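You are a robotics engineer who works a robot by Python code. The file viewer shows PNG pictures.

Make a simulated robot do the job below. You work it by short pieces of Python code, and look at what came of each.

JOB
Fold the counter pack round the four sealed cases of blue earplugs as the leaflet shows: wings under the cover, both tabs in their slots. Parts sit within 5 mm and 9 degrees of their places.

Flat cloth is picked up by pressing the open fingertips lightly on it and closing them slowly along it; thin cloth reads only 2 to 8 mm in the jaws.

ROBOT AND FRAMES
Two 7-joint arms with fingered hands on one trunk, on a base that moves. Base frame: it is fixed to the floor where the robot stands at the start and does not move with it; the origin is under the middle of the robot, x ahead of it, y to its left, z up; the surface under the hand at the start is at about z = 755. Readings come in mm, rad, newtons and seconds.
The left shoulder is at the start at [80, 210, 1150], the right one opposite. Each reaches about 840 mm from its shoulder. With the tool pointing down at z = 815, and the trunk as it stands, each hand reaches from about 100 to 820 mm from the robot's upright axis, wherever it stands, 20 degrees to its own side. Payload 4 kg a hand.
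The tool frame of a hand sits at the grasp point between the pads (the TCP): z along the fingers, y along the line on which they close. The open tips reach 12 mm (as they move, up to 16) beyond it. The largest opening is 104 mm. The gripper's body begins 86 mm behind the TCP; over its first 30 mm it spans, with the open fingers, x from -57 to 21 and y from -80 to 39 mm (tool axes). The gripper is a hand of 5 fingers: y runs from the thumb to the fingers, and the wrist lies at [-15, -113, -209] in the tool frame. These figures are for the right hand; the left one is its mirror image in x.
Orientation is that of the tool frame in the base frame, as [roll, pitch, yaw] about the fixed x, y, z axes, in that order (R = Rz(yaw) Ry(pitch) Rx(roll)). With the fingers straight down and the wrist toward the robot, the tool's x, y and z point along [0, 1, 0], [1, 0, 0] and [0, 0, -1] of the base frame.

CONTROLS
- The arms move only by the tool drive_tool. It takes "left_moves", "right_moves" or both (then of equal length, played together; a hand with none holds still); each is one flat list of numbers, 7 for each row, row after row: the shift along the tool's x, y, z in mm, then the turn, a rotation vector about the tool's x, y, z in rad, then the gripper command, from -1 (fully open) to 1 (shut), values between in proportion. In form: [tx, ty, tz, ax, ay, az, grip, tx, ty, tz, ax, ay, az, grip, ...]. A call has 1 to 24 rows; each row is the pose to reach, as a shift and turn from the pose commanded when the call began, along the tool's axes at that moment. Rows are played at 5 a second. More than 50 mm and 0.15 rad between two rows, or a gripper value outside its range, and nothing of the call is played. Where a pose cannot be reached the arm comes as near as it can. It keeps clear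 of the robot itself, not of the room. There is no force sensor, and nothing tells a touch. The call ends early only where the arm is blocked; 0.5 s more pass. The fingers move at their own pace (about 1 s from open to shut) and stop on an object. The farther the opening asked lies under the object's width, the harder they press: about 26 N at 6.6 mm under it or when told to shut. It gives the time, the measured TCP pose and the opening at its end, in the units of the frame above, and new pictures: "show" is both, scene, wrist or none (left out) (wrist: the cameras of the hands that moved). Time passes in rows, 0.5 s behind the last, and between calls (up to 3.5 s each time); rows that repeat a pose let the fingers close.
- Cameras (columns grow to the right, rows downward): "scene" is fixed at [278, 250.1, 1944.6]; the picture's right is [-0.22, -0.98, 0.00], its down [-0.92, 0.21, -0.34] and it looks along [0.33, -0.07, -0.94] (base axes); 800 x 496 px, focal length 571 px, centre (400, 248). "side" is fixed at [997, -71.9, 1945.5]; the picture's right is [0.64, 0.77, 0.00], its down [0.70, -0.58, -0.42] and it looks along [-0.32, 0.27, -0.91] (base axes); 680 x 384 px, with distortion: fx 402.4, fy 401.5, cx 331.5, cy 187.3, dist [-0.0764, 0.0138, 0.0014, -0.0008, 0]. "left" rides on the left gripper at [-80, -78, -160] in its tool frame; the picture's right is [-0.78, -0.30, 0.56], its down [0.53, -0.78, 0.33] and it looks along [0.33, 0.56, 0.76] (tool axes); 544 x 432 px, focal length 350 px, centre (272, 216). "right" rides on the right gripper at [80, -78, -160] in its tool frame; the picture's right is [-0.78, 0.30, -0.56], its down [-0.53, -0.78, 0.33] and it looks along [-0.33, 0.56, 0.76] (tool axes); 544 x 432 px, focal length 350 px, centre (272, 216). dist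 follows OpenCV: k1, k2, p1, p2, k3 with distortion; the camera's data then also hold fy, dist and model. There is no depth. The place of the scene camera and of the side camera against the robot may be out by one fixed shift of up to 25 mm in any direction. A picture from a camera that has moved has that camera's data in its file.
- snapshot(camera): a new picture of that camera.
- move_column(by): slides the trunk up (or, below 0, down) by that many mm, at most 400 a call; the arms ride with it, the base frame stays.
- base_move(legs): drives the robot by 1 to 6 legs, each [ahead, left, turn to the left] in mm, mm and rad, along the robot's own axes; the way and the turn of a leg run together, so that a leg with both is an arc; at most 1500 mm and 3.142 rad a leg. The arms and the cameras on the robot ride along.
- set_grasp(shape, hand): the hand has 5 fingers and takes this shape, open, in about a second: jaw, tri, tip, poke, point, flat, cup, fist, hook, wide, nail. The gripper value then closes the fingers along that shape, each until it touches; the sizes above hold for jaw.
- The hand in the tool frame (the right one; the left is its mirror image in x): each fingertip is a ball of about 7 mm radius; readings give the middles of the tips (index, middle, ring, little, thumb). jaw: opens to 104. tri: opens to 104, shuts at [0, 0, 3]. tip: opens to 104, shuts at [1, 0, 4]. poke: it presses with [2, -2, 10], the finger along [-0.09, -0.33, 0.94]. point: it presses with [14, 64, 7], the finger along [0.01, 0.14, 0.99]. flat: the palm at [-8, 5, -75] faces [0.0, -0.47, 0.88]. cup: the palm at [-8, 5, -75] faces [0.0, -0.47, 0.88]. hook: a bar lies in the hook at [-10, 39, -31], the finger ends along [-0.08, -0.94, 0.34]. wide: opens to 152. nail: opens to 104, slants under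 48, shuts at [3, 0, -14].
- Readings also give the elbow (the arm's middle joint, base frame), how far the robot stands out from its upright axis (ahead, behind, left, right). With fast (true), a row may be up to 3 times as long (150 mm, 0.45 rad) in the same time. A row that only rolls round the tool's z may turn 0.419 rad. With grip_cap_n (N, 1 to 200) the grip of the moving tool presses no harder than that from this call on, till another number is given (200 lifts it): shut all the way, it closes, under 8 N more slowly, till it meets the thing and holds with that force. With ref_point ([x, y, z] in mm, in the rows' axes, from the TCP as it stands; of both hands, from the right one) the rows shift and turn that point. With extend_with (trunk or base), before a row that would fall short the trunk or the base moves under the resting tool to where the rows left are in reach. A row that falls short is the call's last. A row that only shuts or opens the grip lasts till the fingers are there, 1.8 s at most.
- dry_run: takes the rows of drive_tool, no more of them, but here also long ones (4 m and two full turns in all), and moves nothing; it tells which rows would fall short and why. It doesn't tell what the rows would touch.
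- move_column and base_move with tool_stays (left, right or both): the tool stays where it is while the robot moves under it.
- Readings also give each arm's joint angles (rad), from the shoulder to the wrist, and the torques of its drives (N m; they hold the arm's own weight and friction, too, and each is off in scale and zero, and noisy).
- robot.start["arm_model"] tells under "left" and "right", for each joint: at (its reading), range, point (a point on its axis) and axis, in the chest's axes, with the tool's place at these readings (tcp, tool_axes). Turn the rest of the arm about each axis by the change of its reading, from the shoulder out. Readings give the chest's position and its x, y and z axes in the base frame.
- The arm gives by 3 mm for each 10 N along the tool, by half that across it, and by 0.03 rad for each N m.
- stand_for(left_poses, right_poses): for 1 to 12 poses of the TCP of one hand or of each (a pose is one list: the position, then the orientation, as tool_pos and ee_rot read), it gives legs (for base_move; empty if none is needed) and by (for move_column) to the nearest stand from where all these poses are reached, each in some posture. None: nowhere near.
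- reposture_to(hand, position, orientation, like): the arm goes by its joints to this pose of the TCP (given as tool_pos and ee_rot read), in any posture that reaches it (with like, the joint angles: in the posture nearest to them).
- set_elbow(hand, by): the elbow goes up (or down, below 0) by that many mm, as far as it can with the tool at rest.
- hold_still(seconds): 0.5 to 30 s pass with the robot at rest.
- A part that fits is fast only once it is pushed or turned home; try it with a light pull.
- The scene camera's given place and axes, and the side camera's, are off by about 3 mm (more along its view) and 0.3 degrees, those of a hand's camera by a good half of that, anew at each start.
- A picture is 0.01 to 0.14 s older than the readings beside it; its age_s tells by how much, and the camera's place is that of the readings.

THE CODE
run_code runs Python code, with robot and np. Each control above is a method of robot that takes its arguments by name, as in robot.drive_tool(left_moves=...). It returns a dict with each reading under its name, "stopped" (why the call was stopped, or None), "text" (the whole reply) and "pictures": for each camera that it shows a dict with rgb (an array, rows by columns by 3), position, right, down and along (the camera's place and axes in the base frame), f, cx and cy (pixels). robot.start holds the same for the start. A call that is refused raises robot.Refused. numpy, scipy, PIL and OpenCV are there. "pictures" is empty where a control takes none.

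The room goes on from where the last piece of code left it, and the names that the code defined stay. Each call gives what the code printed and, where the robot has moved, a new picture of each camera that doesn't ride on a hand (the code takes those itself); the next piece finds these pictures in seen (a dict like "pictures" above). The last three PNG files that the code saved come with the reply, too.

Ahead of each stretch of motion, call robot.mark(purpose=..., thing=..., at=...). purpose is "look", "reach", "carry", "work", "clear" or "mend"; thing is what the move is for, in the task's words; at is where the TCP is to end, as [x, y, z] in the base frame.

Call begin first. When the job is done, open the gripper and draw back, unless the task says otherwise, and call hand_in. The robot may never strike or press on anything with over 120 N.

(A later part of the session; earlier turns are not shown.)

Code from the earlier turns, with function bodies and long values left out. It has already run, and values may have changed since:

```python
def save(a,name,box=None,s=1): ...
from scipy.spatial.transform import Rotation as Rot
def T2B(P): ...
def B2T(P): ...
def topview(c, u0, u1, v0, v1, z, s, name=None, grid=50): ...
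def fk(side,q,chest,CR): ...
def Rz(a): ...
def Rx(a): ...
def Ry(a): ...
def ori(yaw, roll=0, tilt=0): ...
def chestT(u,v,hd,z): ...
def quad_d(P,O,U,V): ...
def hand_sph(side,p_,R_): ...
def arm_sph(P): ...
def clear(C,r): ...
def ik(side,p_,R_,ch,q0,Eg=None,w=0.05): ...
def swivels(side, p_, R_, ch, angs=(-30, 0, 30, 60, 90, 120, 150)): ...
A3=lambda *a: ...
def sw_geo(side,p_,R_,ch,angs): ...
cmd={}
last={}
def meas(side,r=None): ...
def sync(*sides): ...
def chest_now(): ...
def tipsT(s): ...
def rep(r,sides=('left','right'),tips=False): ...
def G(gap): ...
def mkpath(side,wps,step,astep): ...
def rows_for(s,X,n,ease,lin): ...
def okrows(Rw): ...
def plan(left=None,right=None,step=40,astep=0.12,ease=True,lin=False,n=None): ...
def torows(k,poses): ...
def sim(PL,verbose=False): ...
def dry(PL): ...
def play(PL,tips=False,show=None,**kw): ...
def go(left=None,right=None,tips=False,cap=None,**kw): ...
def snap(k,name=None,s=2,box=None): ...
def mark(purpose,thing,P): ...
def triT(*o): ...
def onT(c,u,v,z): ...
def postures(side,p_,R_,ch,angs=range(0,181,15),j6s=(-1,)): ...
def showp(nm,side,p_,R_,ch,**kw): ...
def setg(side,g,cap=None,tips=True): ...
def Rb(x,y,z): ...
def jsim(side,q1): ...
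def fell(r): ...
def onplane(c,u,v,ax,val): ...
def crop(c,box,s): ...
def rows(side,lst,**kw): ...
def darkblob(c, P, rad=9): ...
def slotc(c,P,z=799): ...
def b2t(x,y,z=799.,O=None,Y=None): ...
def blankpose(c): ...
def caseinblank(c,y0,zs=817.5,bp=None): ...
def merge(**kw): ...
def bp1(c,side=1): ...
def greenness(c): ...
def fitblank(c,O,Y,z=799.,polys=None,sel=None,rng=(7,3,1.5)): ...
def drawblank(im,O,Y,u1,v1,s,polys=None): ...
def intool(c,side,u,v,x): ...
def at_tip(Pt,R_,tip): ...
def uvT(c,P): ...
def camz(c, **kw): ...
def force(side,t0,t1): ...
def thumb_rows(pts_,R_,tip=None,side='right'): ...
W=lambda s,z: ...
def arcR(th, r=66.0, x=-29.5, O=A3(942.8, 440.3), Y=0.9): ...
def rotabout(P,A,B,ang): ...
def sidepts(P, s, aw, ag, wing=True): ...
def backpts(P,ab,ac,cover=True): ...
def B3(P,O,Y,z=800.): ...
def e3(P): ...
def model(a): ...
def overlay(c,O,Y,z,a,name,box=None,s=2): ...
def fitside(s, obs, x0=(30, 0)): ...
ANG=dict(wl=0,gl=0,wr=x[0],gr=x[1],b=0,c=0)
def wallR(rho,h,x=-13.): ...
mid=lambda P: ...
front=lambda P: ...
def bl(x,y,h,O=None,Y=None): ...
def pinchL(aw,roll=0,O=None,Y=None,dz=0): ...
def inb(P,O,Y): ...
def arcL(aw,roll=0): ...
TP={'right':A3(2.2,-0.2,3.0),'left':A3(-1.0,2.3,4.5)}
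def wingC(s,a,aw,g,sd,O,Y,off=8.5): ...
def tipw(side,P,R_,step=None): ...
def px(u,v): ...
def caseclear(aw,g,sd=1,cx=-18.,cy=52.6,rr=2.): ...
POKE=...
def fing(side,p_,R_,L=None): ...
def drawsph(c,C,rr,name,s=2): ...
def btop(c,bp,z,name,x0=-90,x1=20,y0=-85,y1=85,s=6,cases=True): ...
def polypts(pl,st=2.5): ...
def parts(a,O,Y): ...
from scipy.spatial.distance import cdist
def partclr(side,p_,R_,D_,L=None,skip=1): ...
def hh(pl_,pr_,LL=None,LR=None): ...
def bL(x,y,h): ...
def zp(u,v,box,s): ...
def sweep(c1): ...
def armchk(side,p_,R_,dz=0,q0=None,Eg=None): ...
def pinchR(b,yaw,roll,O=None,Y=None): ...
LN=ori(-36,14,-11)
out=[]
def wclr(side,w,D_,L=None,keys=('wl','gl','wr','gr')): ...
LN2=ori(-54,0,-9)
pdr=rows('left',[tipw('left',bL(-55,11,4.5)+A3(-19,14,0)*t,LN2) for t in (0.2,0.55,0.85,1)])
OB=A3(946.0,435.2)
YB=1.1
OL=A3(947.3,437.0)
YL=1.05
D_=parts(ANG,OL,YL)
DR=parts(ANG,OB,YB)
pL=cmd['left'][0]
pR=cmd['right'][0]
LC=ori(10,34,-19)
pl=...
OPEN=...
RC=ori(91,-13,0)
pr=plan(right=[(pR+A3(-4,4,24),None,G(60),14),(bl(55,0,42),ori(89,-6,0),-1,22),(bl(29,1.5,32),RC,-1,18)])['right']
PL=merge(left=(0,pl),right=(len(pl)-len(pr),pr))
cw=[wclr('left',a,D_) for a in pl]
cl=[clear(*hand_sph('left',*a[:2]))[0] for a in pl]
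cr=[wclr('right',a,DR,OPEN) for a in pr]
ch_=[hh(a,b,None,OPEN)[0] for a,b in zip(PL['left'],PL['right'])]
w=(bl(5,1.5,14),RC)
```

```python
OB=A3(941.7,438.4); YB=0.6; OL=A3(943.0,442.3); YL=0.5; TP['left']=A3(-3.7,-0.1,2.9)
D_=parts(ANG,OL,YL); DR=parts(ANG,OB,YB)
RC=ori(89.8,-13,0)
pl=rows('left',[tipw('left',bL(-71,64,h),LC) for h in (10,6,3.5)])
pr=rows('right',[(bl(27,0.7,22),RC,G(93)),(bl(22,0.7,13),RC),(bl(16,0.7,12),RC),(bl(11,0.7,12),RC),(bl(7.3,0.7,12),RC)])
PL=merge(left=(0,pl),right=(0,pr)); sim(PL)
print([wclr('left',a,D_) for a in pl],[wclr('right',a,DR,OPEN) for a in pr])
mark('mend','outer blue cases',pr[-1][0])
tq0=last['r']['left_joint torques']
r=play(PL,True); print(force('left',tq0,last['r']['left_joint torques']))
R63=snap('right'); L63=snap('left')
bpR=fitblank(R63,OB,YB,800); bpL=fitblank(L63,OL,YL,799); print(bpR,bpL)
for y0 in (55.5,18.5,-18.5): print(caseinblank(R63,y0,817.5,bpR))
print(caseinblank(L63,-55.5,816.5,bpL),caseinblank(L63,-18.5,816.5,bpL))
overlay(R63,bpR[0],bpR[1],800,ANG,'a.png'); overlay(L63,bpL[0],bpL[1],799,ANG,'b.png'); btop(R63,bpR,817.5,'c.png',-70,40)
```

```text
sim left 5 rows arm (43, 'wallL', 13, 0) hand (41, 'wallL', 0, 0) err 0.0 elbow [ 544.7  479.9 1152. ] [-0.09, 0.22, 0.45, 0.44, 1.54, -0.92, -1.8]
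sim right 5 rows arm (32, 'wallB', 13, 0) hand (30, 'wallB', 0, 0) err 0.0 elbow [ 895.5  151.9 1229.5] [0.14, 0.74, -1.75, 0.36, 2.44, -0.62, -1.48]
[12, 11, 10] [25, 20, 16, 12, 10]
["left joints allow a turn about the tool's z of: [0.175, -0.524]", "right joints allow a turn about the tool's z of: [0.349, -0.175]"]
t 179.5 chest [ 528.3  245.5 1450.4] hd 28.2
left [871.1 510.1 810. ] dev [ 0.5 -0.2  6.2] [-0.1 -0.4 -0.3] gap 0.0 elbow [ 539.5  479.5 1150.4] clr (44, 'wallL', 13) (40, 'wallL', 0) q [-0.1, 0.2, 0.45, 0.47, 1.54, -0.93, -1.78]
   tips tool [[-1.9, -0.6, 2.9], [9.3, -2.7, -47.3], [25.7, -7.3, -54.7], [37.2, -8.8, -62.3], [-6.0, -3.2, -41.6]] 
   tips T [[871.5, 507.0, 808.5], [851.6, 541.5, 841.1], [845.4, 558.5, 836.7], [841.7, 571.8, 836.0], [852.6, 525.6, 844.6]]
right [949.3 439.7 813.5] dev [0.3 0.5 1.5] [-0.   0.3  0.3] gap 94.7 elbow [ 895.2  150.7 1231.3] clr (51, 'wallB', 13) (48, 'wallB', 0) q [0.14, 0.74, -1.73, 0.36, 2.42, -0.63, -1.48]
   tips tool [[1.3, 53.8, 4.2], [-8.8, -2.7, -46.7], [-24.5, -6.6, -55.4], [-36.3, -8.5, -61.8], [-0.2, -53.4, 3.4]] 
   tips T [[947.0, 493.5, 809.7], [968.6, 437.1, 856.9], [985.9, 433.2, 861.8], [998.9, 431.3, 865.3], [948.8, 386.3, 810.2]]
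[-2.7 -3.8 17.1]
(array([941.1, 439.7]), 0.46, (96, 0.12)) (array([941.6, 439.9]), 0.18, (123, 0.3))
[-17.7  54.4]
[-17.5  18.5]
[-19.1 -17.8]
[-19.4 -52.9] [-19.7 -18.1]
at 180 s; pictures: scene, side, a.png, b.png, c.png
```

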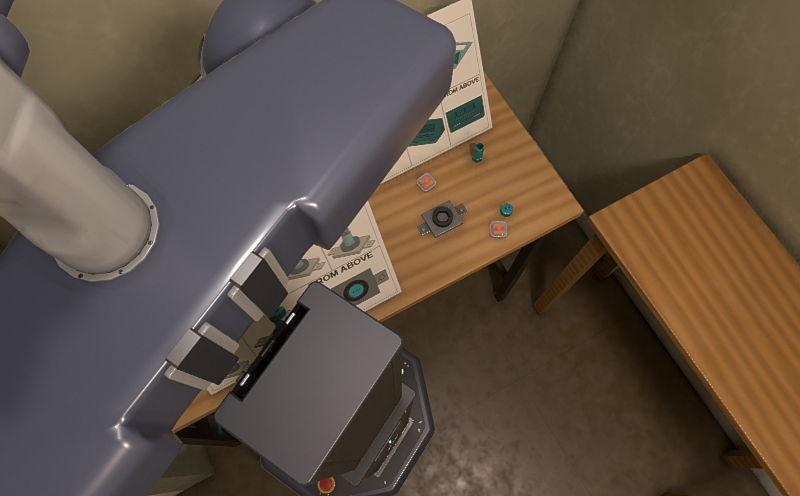

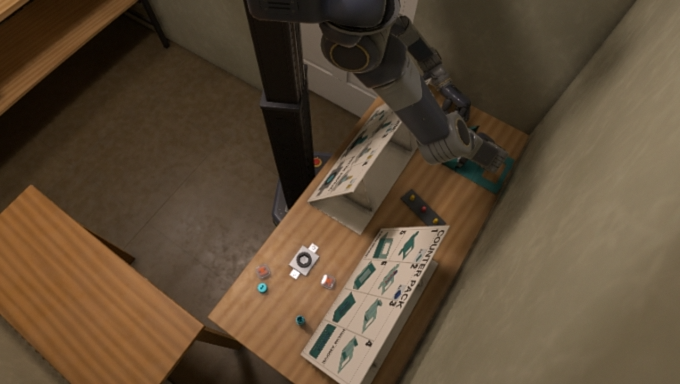

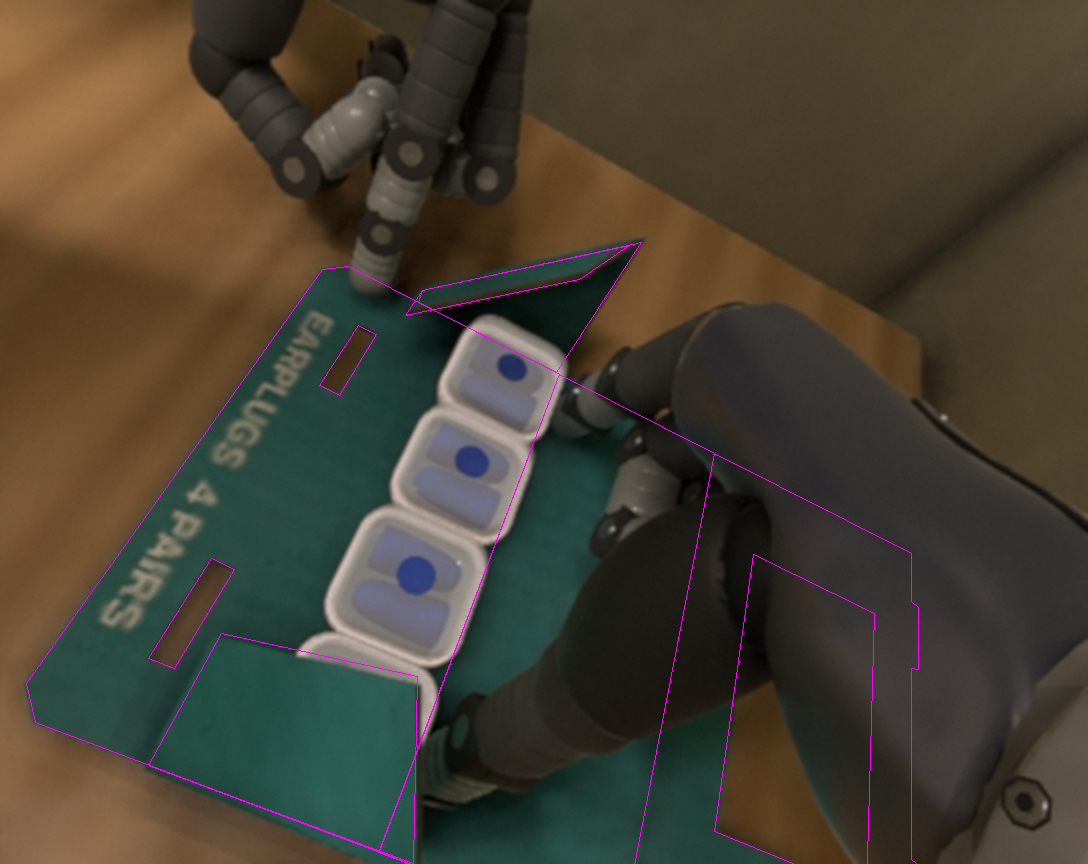

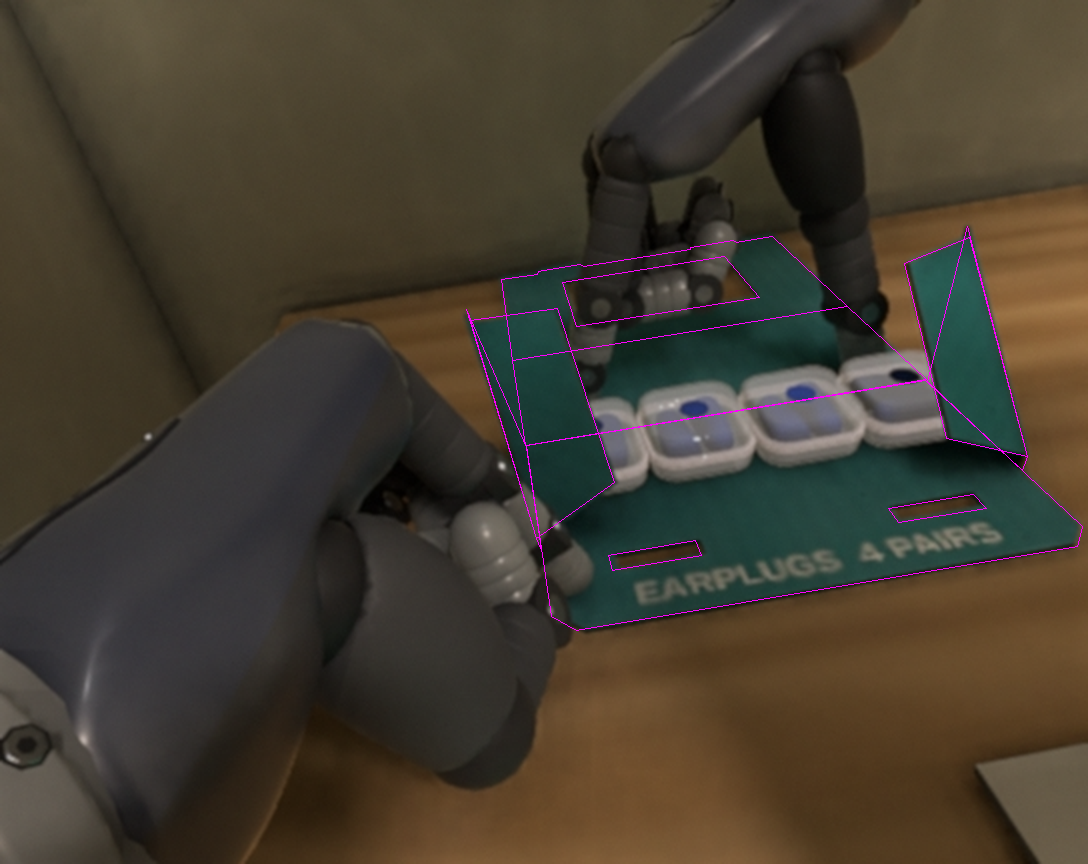

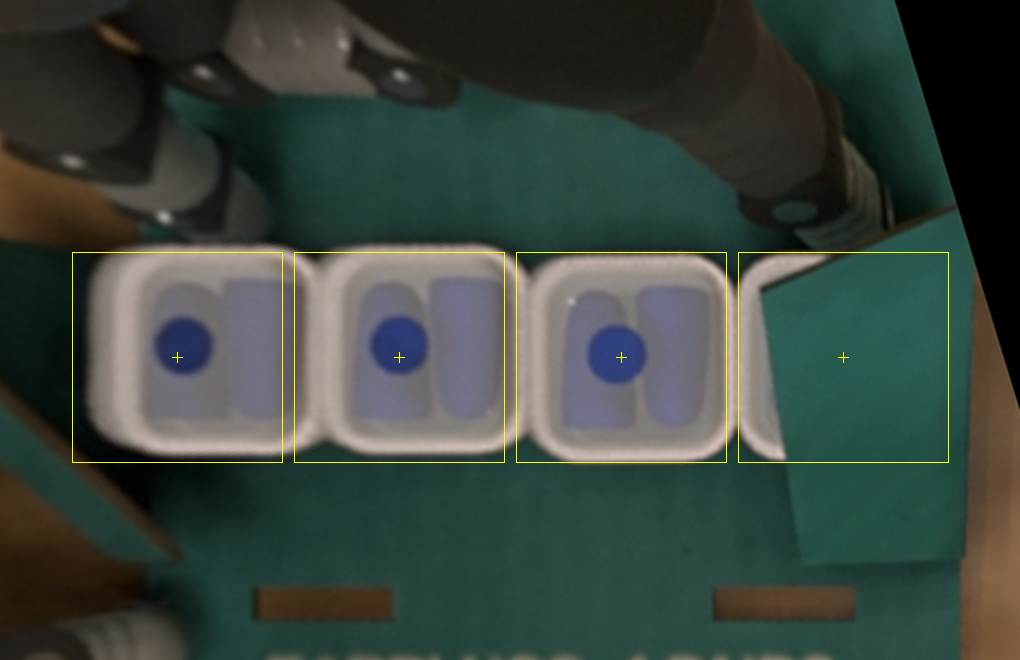

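```python
OB=A3(941.3,439.2); YB=0.5; OL=A3(942.2,440.8); YL=0.4
DR=parts(ANG,OB,YB); pP,RPn=pinchR(0,85,4); pL=cmd['left'][0]
pr=plan(right=[(bl(24,-2,22),ori(89,-10,0),G(88),14),(bl(70,-38,30),ori(86,0,0),G(58),26),((pP[0],pP[1],812),RPn,G(45),20),((pP[0],pP[1],802),RPn,G(44),8)])['right']
PL=merge(left=(0,rows('left',[(pL+A3(0,0,1.5),)])),right=(0,pr)); sim(PL); print([wclr('right',a,DR,OPEN) for a in pr],[ (round(a[0][2]),round(52*(1-a[2]))) for a in pr])
mark('reach','back panel and cover of the pack',pr[-1][0])
r=play(PL,True)
R64=snap('right'); L64=snap('left')
bpR=fitblank(R64,OB,YB,800); bpL=fitblank(L64,OL,YL,799); print(bpR,bpL)
tr=tipsT('right'); print(inb(tr[0],*bpR[:2]),inb(tr[4],*bpR[:2]))
overlay(R64,bpR[0],bpR[1],800,ANG,'a.png'); save(L64,'b.png',(260,30,480,200),4.5)
```

```text
sim left 7 rows arm (43, 'wallL', 13, 0) hand (41, 'wallL', 0, 0) err 0.0 elbow [ 546.2  479.2 1154.1] [-0.08, 0.22, 0.45, 0.43, 1.53, -0.92, -1.8]
sim right 7 rows arm (33, 'wallB', 13, 5) hand (17, 'wallB', 7, 5) err 0.0 elbow [ 896.9  104.  1226.4] [0.36, 0.72, -1.75, 0.45, 2.33, -0.39, -1.66]
[14, 23, 38, 58, 72, 74, 73] [(818, 91), (824, 85), (830, 69), (828, 55), (816, 46), (808, 44), (802, 44)]
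["left joints allow a turn about the tool's z of: [0.175, -0.524]", "right joints allow a turn about the tool's z of: [0.524, -0.349]"]
t 181.5 chest [ 528.1  245.6 1450.5] hd 28.2
left [869.6 511.5 809.2] dev [-1.   1.2  3.9] [-0.1 -0.4 -0.2] gap 0.0 elbow [ 539.5  477.6 1150.2] clr (43, 'wallL', 13) (39, 'wallL', 0) q [-0.11, 0.2, 0.45, 0.48, 1.54, -0.92, -1.77]
   tips tool [[-1.3, 2.5, 2.8], [9.3, -2.7, -47.3], [25.7, -7.3, -54.7], [37.2, -8.8, -62.3], [-6.0, -3.2, -41.6]] 
   tips T [[872.9, 509.4, 808.5], [850.2, 542.9, 840.3], [843.9, 559.8, 835.8], [840.2, 573.2, 835.2], [851.1, 527.0, 843.8]]
right [1038.4  383.   802.4] dev [0.1 1.9 0.4] [-0.  -0.1 -0.1] gap 40.6 elbow [ 894.4   99.4 1223.8] clr (35, 'wallB', 13) (17, 'wallB', 7) q [0.38, 0.7, -1.7, 0.47, 2.23, -0.39, -1.62]
   tips tool [[1.4, 26.2, -14.3], [-9.1, -3.9, -49.9], [-25.0, -6.9, -58.5], [-36.2, -7.8, -64.3], [0.6, -26.6, -13.2]] 
   tips T [[1038.3, 409.3, 816.5], [1043.6, 378.6, 852.8], [1058.5, 374.3, 862.6], [1069.1, 372.4, 869.1], [1034.5, 356.6, 815.5]]
(array([941.3, 438.5]), 0.83, (132, 0.6)) (array([941.4, 439.6]), 0.14, (191, 0.3))
[ 96.7 -30.6] [ 92.1 -83.2]
at 181 s; pictures: scene, side, a.png, b.png
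```

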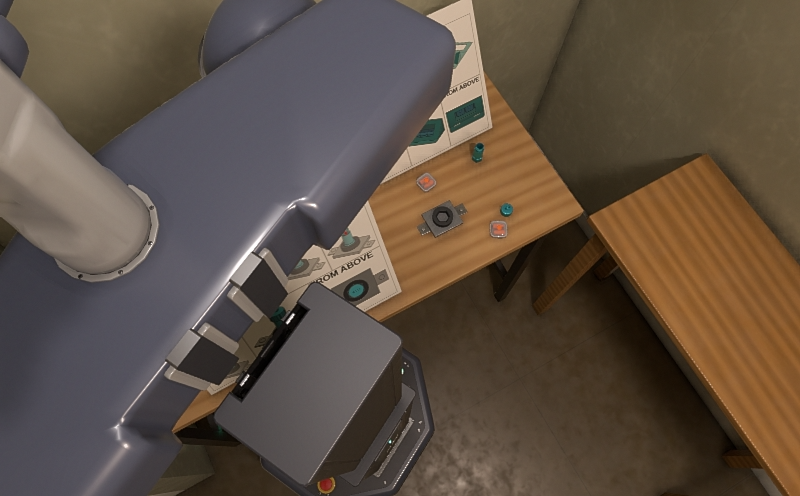

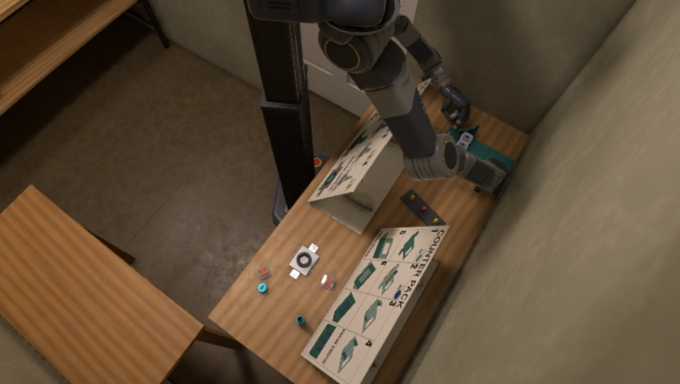

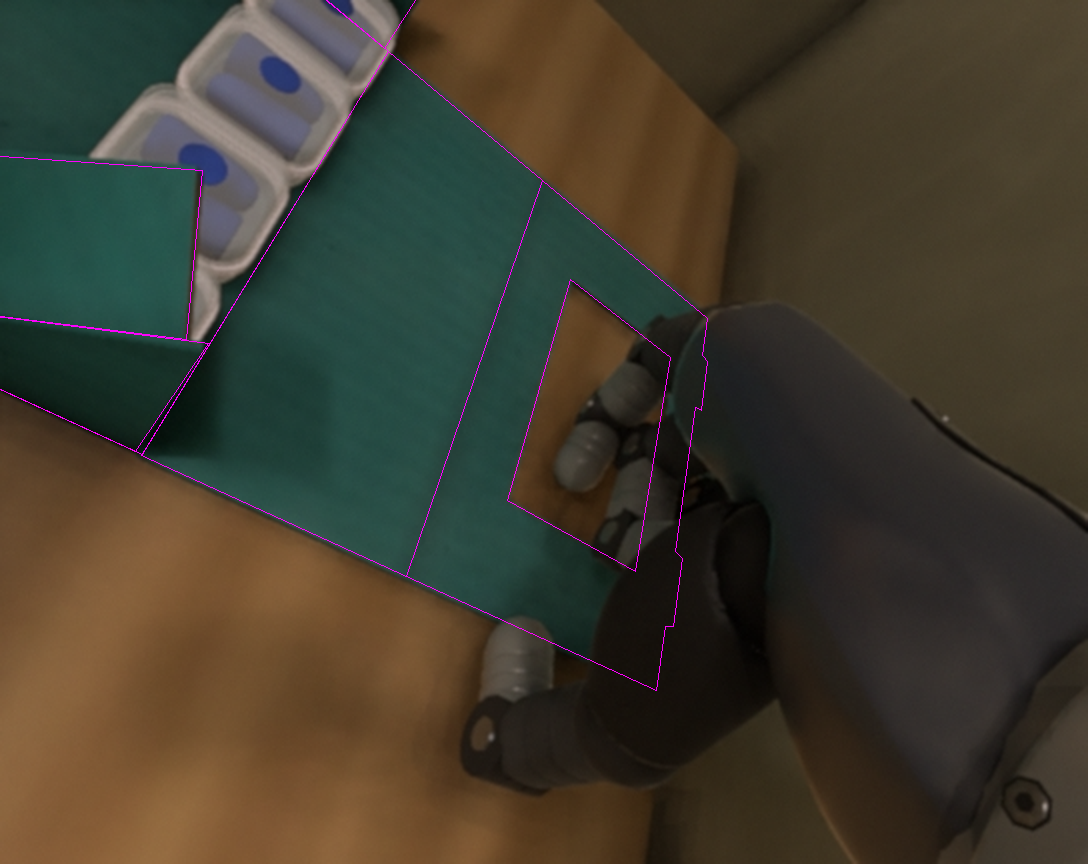

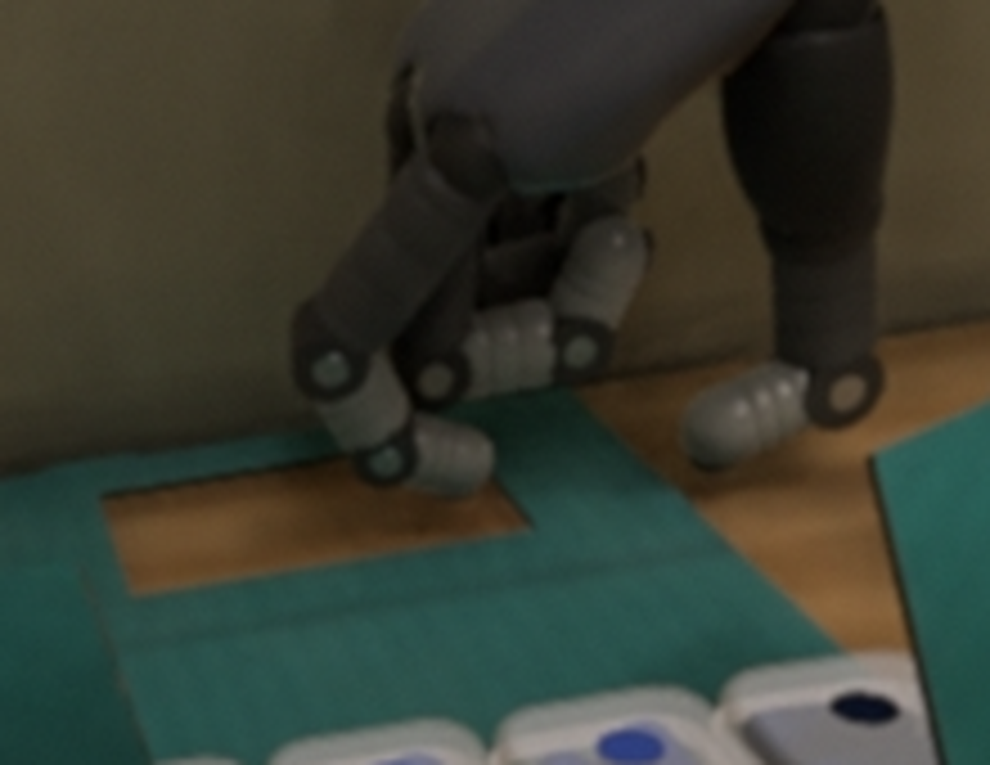

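```python
pR=cmd['right'][0]; q_=A3(pR[0]+0.5,pR[1]-2.2,0)
mark('work','back panel of the pack',q_+A3(0,0,790))
tq0=last['r']['right_joint torques']
r=play({'right':rows('right',[(q_+A3(0,0,798.5),),(q_+A3(0,0,793),),(q_+A3(0,0,790),)])},True); print(force('right',tq0,last['r']['right_joint torques']))
r=setg('right',1.0,6); print(force('right',tq0,last['r']['right_joint torques']))
rep(r,('left',),True)
R65=snap('right'); L65=snap('left')
bpR=fitblank(R65,OB,YB,800); bpL=fitblank(L65,OL,YL,799); print(bpR,bpL)
tr=tipsT('right'); print(inb(tr[0],*bpR[:2]),inb(tr[4],*bpR[:2]))
overlay(R65,bpR[0],bpR[1],800,ANG,'a.png'); save(L65,'b.png',(260,30,480,200),4.5)
```

```text
["right joints allow a turn about the tool's z of: [0.698, -0.175]"]
t 182.6 chest [ 528.2  245.4 1450.6] hd 28.2
right [1038.8  380.8  793. ] dev [-0.   1.9  3. ] [ 0.  -0.1 -0.1] gap 44.1 elbow [ 887.3  111.1 1216.9] clr (34, 'wallB', 13) (17, 'wallB', 7) q [0.34, 0.68, -1.62, 0.4, 2.26, -0.41, -1.71]
   tips tool [[0.8, 28.6, -15.2], [-9.2, -4.1, -45.9], [-25.7, -7.3, -56.9], [-36.1, -7.8, -61.5], [1.0, -29.9, -15.1]] 
   tips T [[1039.4, 409.4, 808.1], [1044.3, 376.2, 839.4], [1059.6, 371.6, 851.6], [1069.5, 370.2, 856.9], [1034.0, 351.2, 808.0]]
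[ 0.2 -0.3  7.3]
["right joints allow a turn about the tool's z of: [0.698, -0.175]"]
t 183.3 chest [ 528.8  247.1 1449.4] hd 28.2
right [1037.7  380.7  792.8] dev [-1.1  1.8  2.8] [ 0.3 -0.  -0. ] gap 35.4 elbow [ 887.3  111.1 1216.9] clr (34, 'wallB', 13) (18, 'wallB', 7) q [0.34, 0.68, -1.62, 0.4, 2.26, -0.42, -1.71]
   tips tool [[2.0, 23.1, -14.1], [-9.2, -4.1, -45.9], [-25.7, -7.3, -56.9], [-36.1, -7.8, -61.5], [1.9, -25.2, -14.6]] 
   tips T [[1036.7, 403.9, 806.8], [1043.3, 375.8, 839.2], [1058.6, 371.2, 851.3], [1068.6, 369.8, 856.6], [1032.6, 355.8, 807.1]]
[0.8 2.4 8. ]
t 183.3 chest [ 528.8  247.1 1449.4] hd 28.2
left [872.3 511.8 810.9] dev [1.6 1.5 5.6] [ 0.  -0.4 -0.1] gap 0.0 elbow [ 539.2  475.9 1151.9] clr (42, 'wallL', 13) (40, 'wallL', 0) q [-0.11, 0.2, 0.45, 0.48, 1.54, -0.92, -1.77]
   tips tool [[-3.1, -4.0, 1.3], [9.3, -2.7, -47.3], [25.7, -7.3, -54.7], [37.2, -8.8, -62.3], [-6.0, -3.2, -41.6]] 
   tips T [[868.9, 507.8, 810.2], [852.7, 543.1, 842.1], [846.4, 560.0, 837.7], [842.7, 573.3, 837.1], [853.8, 527.1, 845.5]]
(array([939. , 437.7]), 1.42, (127, 0.35)) (array([941.6, 440.6]), 1.32, (133, 0.21))
[ 96.8 -36.2] [ 91.5 -84.2]
at 183 s; pictures: scene, side, a.png, b.png
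```

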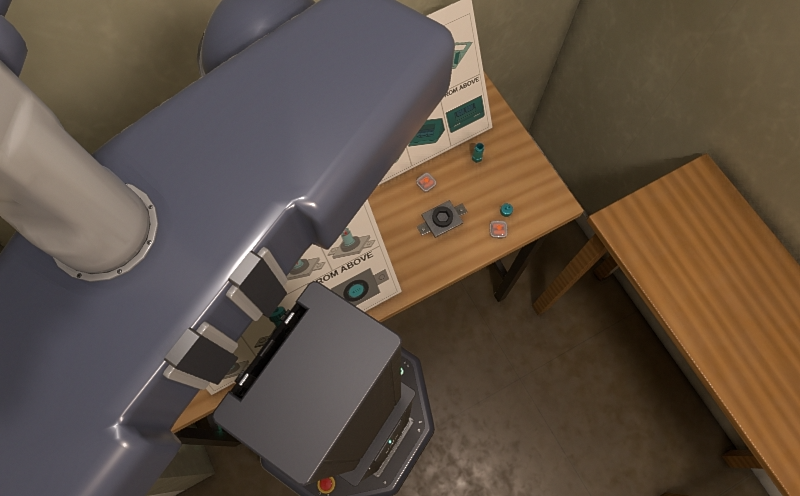

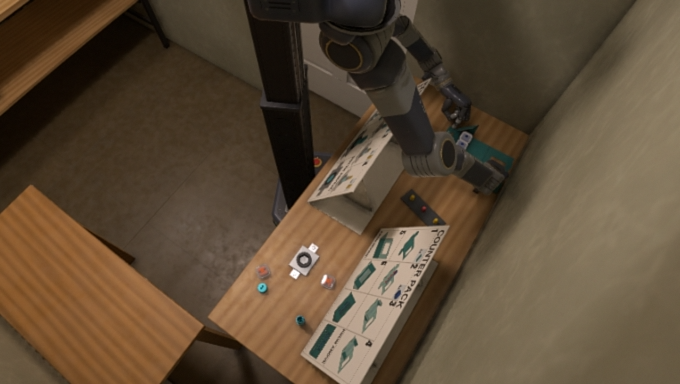

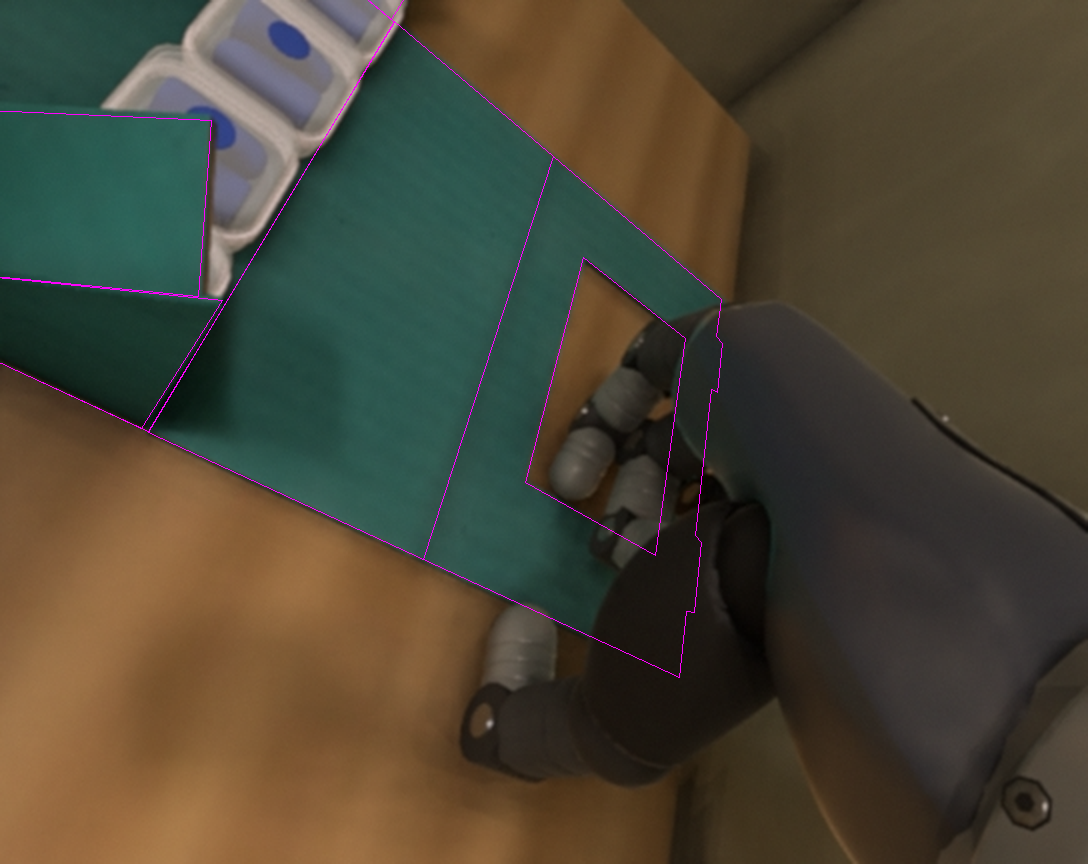

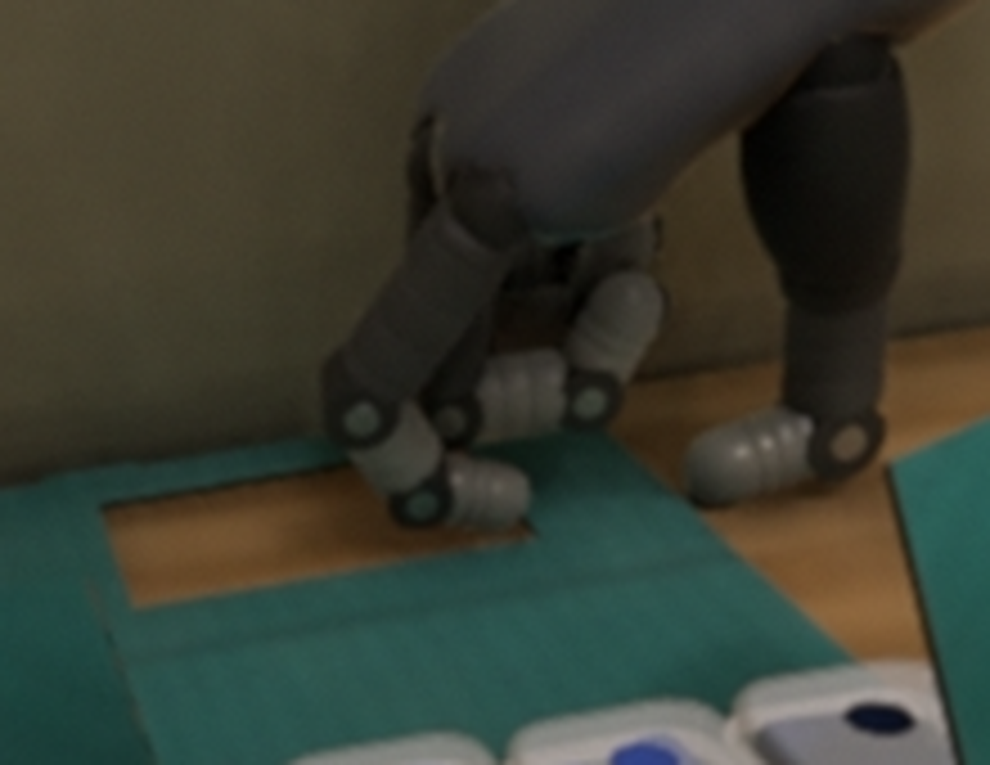

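```python
OB=A3(939.8,438.0); YB=1.35; OL=A3(941.6,440.6); YL=1.3
nM=A3(2,0,-7); pS=A3(1038.2,cmd['right'][0][1],792.8); M0=pS+RPn@nM
g0_=b2t(0,0,799.8,OB,YB); g1_=b2t(0,-10,799.8,OB,YB)
def arcB(b):
    M=rotabout(np.atleast_2d(M0),g0_,g1_,b)[0]; t=min(b/46,1); R_=ori(85+3*t,4+22*max(0,(b-6)/40),0); return (M-R_@nM,R_)
pr=rows('right',[arcB(b) for b in (2,6,12,20,29,38,45)]); print([x[0] for x in pr]); sim({'right':pr})
mark('work','back panel of the pack',pr[-1][0])
r=play({'right':pr},True); rep(r,('left',),True)
R66=snap('right'); L66=snap('left')
bpL=fitblank(L66,OL,YL,799,sel=front); print(bpL)
ANG.update(b=42,c=9)
overlay(R66,OB,YB,800,ANG,'a.png'); overlay(L66,bpL[0],bpL[1],799,ANG,'b.png')
```

```text
[array([1038.1,  378.9,  796.1]), array([1037.7,  378.9,  802.7]), array([1036.6,  378.9,  812.6]), array([1033.5,  378.8,  825.5]), array([1027.9,  378.6,  839.3]), array([1020.2,  378.4,  852.1]), array([1013. ,  378.3,  861.1])]
sim right 7 rows arm (33, 'wallB', 13, 0) hand (17, 'wallB', 7, 0) err 0.1 elbow [ 962.8  107.7 1309.1] [0.42, 1.03, -2.52, 1.11, 2.59, 0.43, -1.49]
["right joints allow a turn about the tool's z of: [2.793, -2.269]"]
t 186.0 chest [ 529.3  246.8 1449.7] hd 28.2
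right [1011.3  379.3  859.7] dev [-1.7  1.  -1.4] [ 0.1  0.1 -0.2] gap 0.0 elbow [ 963.1  120.1 1314.1] clr (92, 'wallB', 6) (71, 'wallB', 7) q [0.38, 1.04, -2.56, 1.11, 2.6, 0.46, -1.43]
   tips tool [[3.6, 4.8, -13.2], [-9.2, -4.1, -45.9], [-25.2, -7.9, -55.9], [-37.2, -8.2, -61.3], [1.6, -8.3, -14.4]] 
   tips T [[1002.5, 384.5, 870.1], [999.7, 375.6, 905.1], [1009.7, 371.4, 921.0], [1018.3, 370.7, 931.0], [1003.3, 371.3, 872.0]]
t 186.0 chest [ 529.3  246.8 1449.7] hd 28.2
left [871.6 510.7 810. ] dev [1.  0.4 4.7] [-0.1 -0.2 -0.2] gap 0.0 elbow [ 540.3  474.3 1154.1] clr (42, 'wallL', 13) (40, 'wallL', 0) q [-0.11, 0.2, 0.45, 0.48, 1.54, -0.92, -1.77]
   tips tool [[-4.7, -8.6, -1.0], [9.3, -2.7, -47.3], [25.7, -7.3, -54.7], [37.2, -8.8, -62.3], [-6.0, -3.2, -41.6]] 
   tips T [[863.1, 505.8, 810.4], [852.3, 542.1, 841.1], [846.0, 559.0, 836.7], [842.3, 572.4, 836.1], [853.3, 526.2, 844.6]]
(array([934.1, 439.5]), -0.16, (197, 0.35))
at 186 s; pictures: scene, side, a.png, b.png
```

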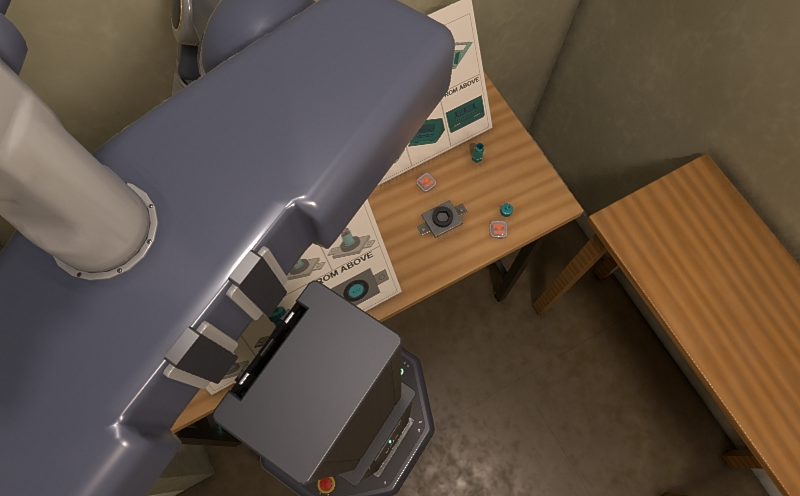

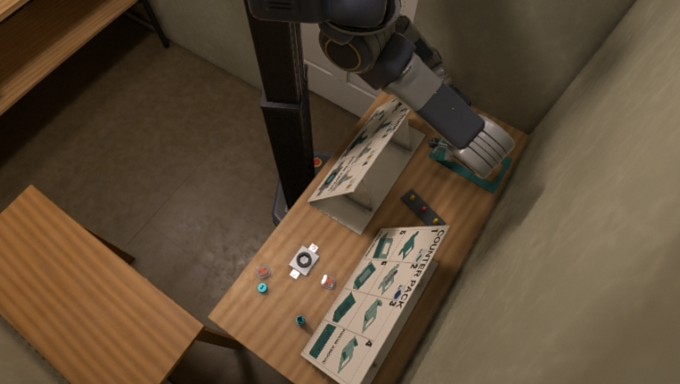

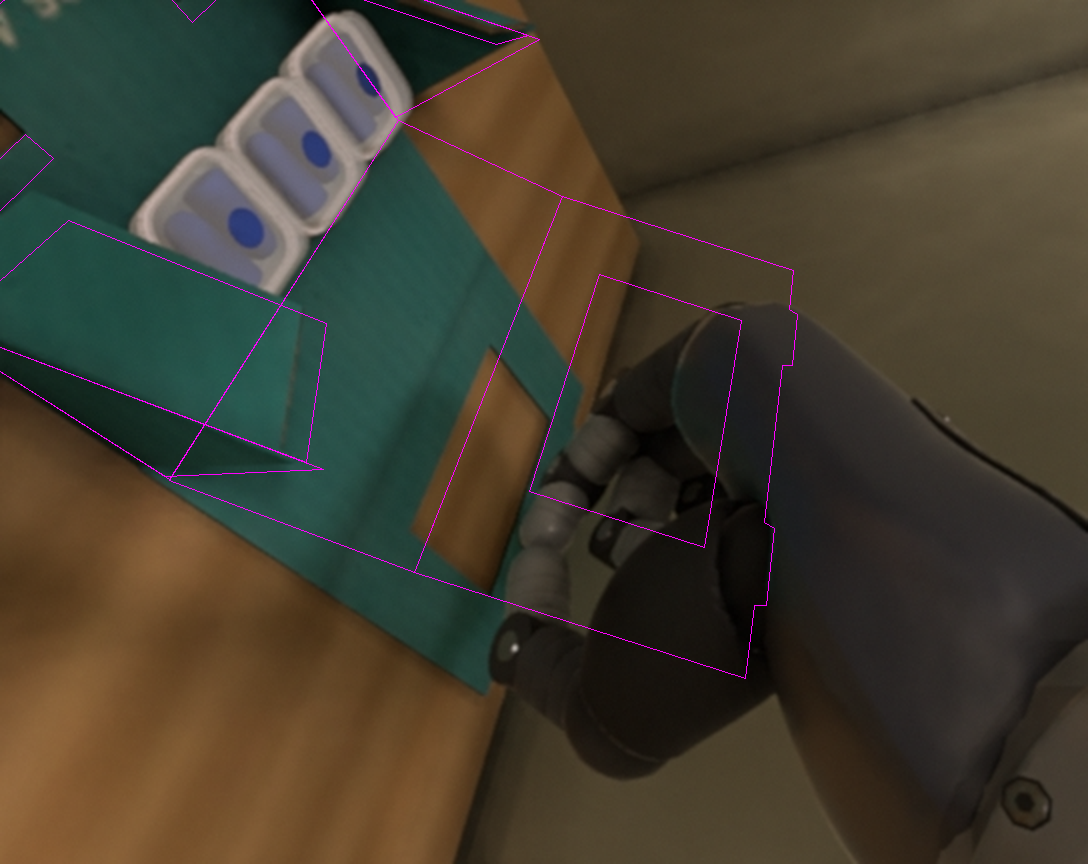

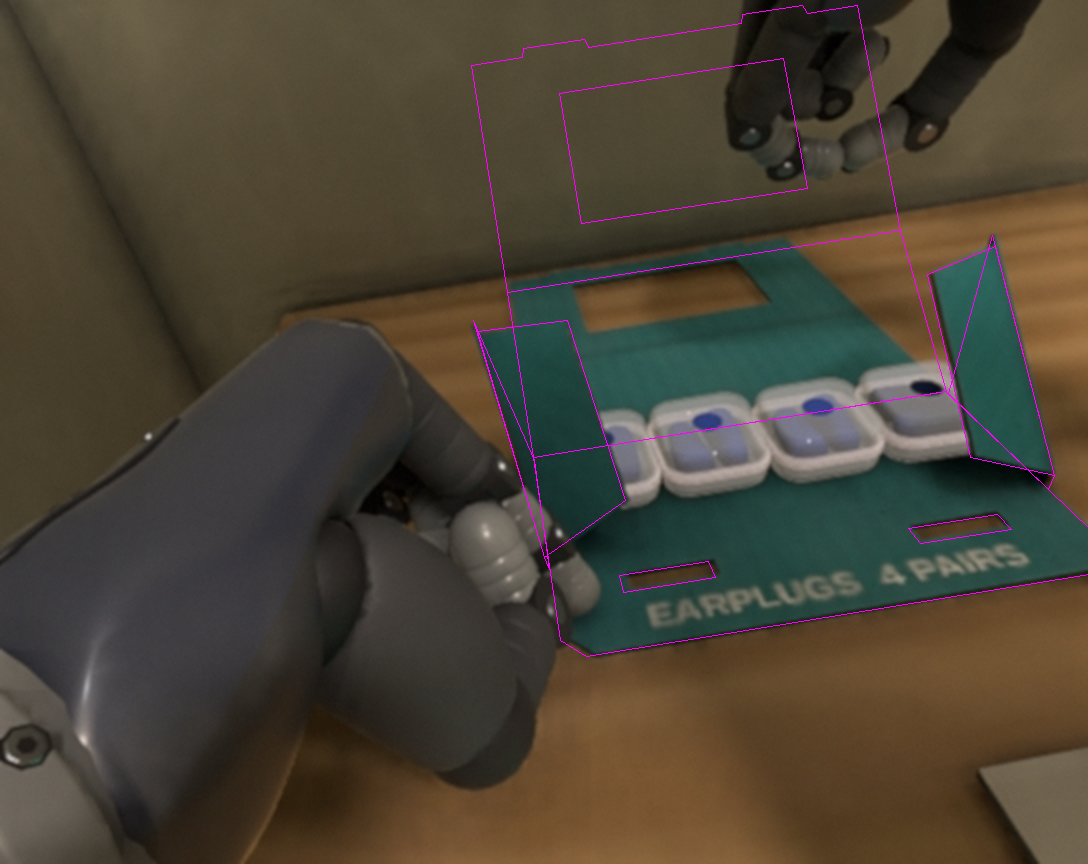

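```python
OL=bpL[0]; YL=bpL[1]
bpR=fitblank(R66,A3(933,438),-0.1,800,sel=lambda P:P[:,0]<0); print(bpR)
bpL=fitblank(L66,OL,YL,799,sel=lambda P:P[:,0]<0); print(bpL)
ANG.update(b=0,c=0)
overlay(R66,bpR[0],bpR[1],800,ANG,'a.png'); overlay(L66,bpL[0],bpL[1],799,ANG,'b.png',(220,90,500,260),4)
for y0 in (55.5,18.5,-18.5): print(caseinblank(R66,y0,817.5,bpR))
```

```text
(array([914.3, 433.5]), -14.46, (11, 0.06))
(array([934.4, 440.1]), 0.23, (71, 0.11))
[-12.3  55.9]
[-25.7  14.3]
[-18.9 -11.2]
at 186 s; pictures: a.png, b.png
```

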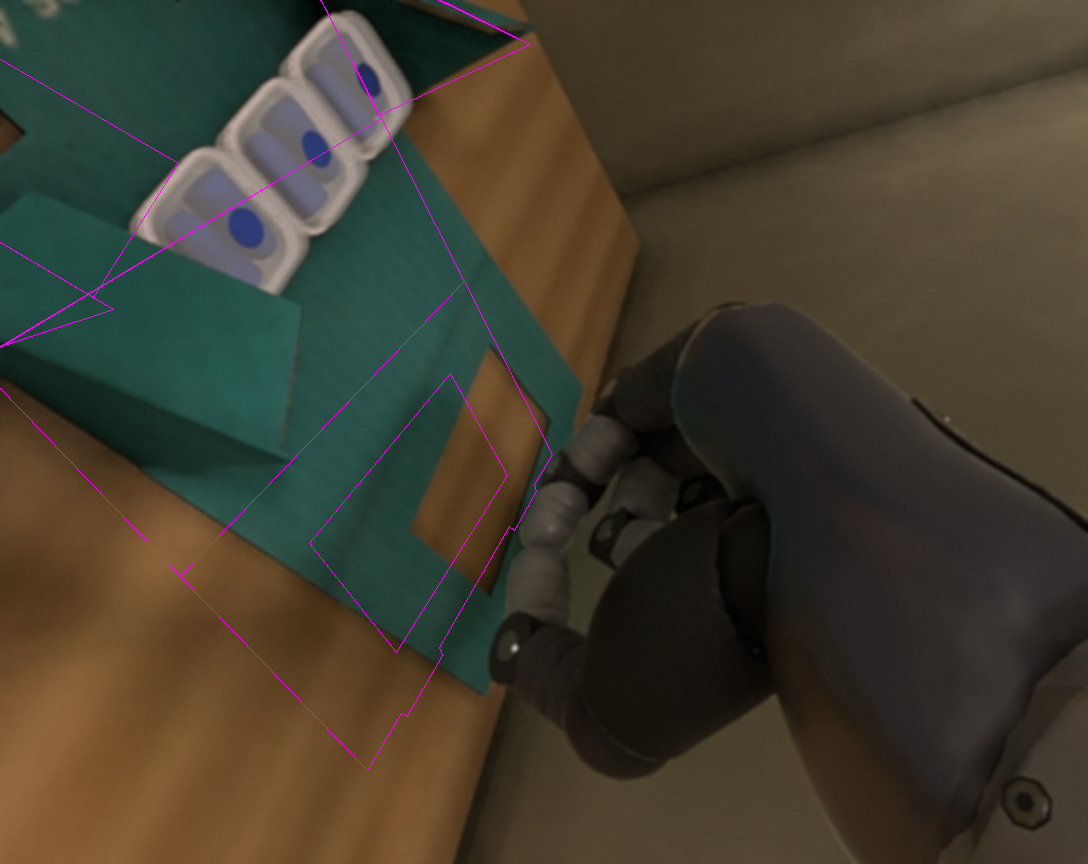

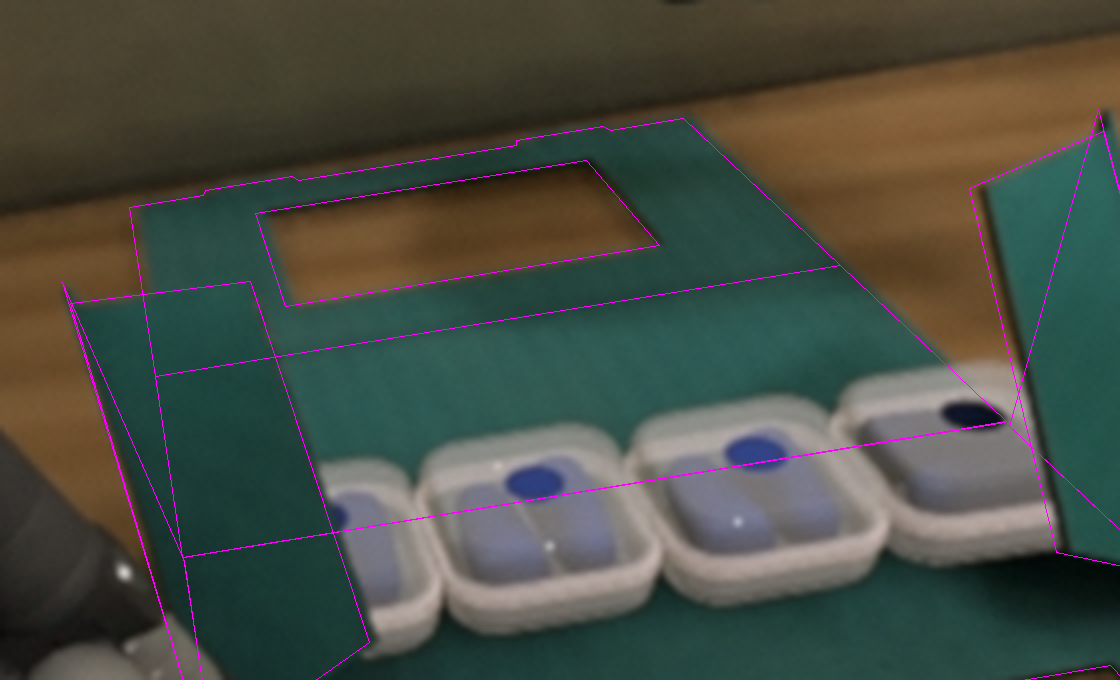

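```python
bpR=fitblank(R66,A3(933,438),-0.1,800); print(bpR)
OB=A3(933.3,438.0); YB=0.0; OL=A3(934.3,439.8); YL=0.1
PX=99
pP,RPn=pinchR(0,88,1); print(pP)
pr=plan(right=[((pP[0]-3,pP[1]-1.5,835),ori(88,10,0),G(44),20),((pP[0],pP[1]-1.8,802),RPn,G(44),14)])['right']; sim({'right':pr})
mark('mend','back panel and cover of the pack',pr[-1][0])
r=play({'right':pr},True); rep(r,('left',),True)
R67=snap('right'); L67=snap('left')
bpR=fitblank(R67,OB,YB,800); bpL=fitblank(L67,OL,YL,799); print(bpR,bpL)
tr=tipsT('right'); print(inb(tr[0],*bpR[:2]),inb(tr[4],*bpR[:2]))
overlay(R67,bpR[0],bpR[1],800,ANG,'a.png'); save(L67,'b.png',(260,30,480,200),4.5)
```

```text
(array([934.4, 436.3]), 0.35, (182, 0.44))
[1032.4  379.1  792.5]
sim right 5 rows arm (22, 'wallB', 13, 4) hand (20, 'wallB', 0, 4) err 0.1 elbow [ 907.4  111.9 1234.8] [0.34, 0.75, -1.87, 0.4, 2.54, -0.48, -1.75]
["right joints allow a turn about the tool's z of: [0.698, -0.175]"]
t 187.6 chest [ 528.8  246.7 1449.4] hd 28.2
right [1029.9  377.2  801.2] dev [-2.5 -0.1 -0.8] [-0.1 -0.1  0.1] gap 43.3 elbow [ 902.1  108.4 1229.4] clr (26, 'wallB', 13) (23, 'wallB', 7) q [0.36, 0.74, -1.81, 0.42, 2.43, -0.47, -1.72]
   tips tool [[1.6, 28.5, -14.0], [-9.2, -4.1, -45.9], [-25.2, -7.9, -55.9], [-37.2, -8.2, -61.3], [1.1, -29.4, -13.8]] 
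   tips T [[1028.9, 405.8, 815.1], [1038.0, 372.9, 847.3], [1053.7, 368.6, 857.6], [1065.6, 368.0, 863.2], [1027.5, 347.9, 815.0]]
t 187.6 chest [ 528.8  246.7 1449.4] hd 28.2
left [870.2 511.1 810.7] dev [-0.4  0.8  5.4] [ 0.1 -0.1 -0.2] gap 0.0 elbow [ 538.7  475.9 1149.2] clr (43, 'wallL', 13) (40, 'wallL', 0) q [-0.14, 0.2, 0.52, 0.49, 1.51, -0.93, -1.77]
   tips tool [[-4.3, -6.7, -0.1], [9.3, -2.7, -47.3], [25.7, -7.3, -54.7], [37.2, -8.8, -62.3], [-6.0, -3.2, -41.6]] 
   tips T [[863.8, 506.4, 810.8], [850.9, 542.4, 842.0], [844.6, 559.3, 837.6], [840.9, 572.7, 837.0], [851.9, 526.5, 845.4]]
(array([932.7, 436.4]), 0.78, (133, 0.43)) (array([933.5, 438.7]), -0.09, (194, 0.33))
[ 95.8 -31.9] [ 93.6 -89.8]
at 188 s; pictures: scene, side, a.png, b.png
```

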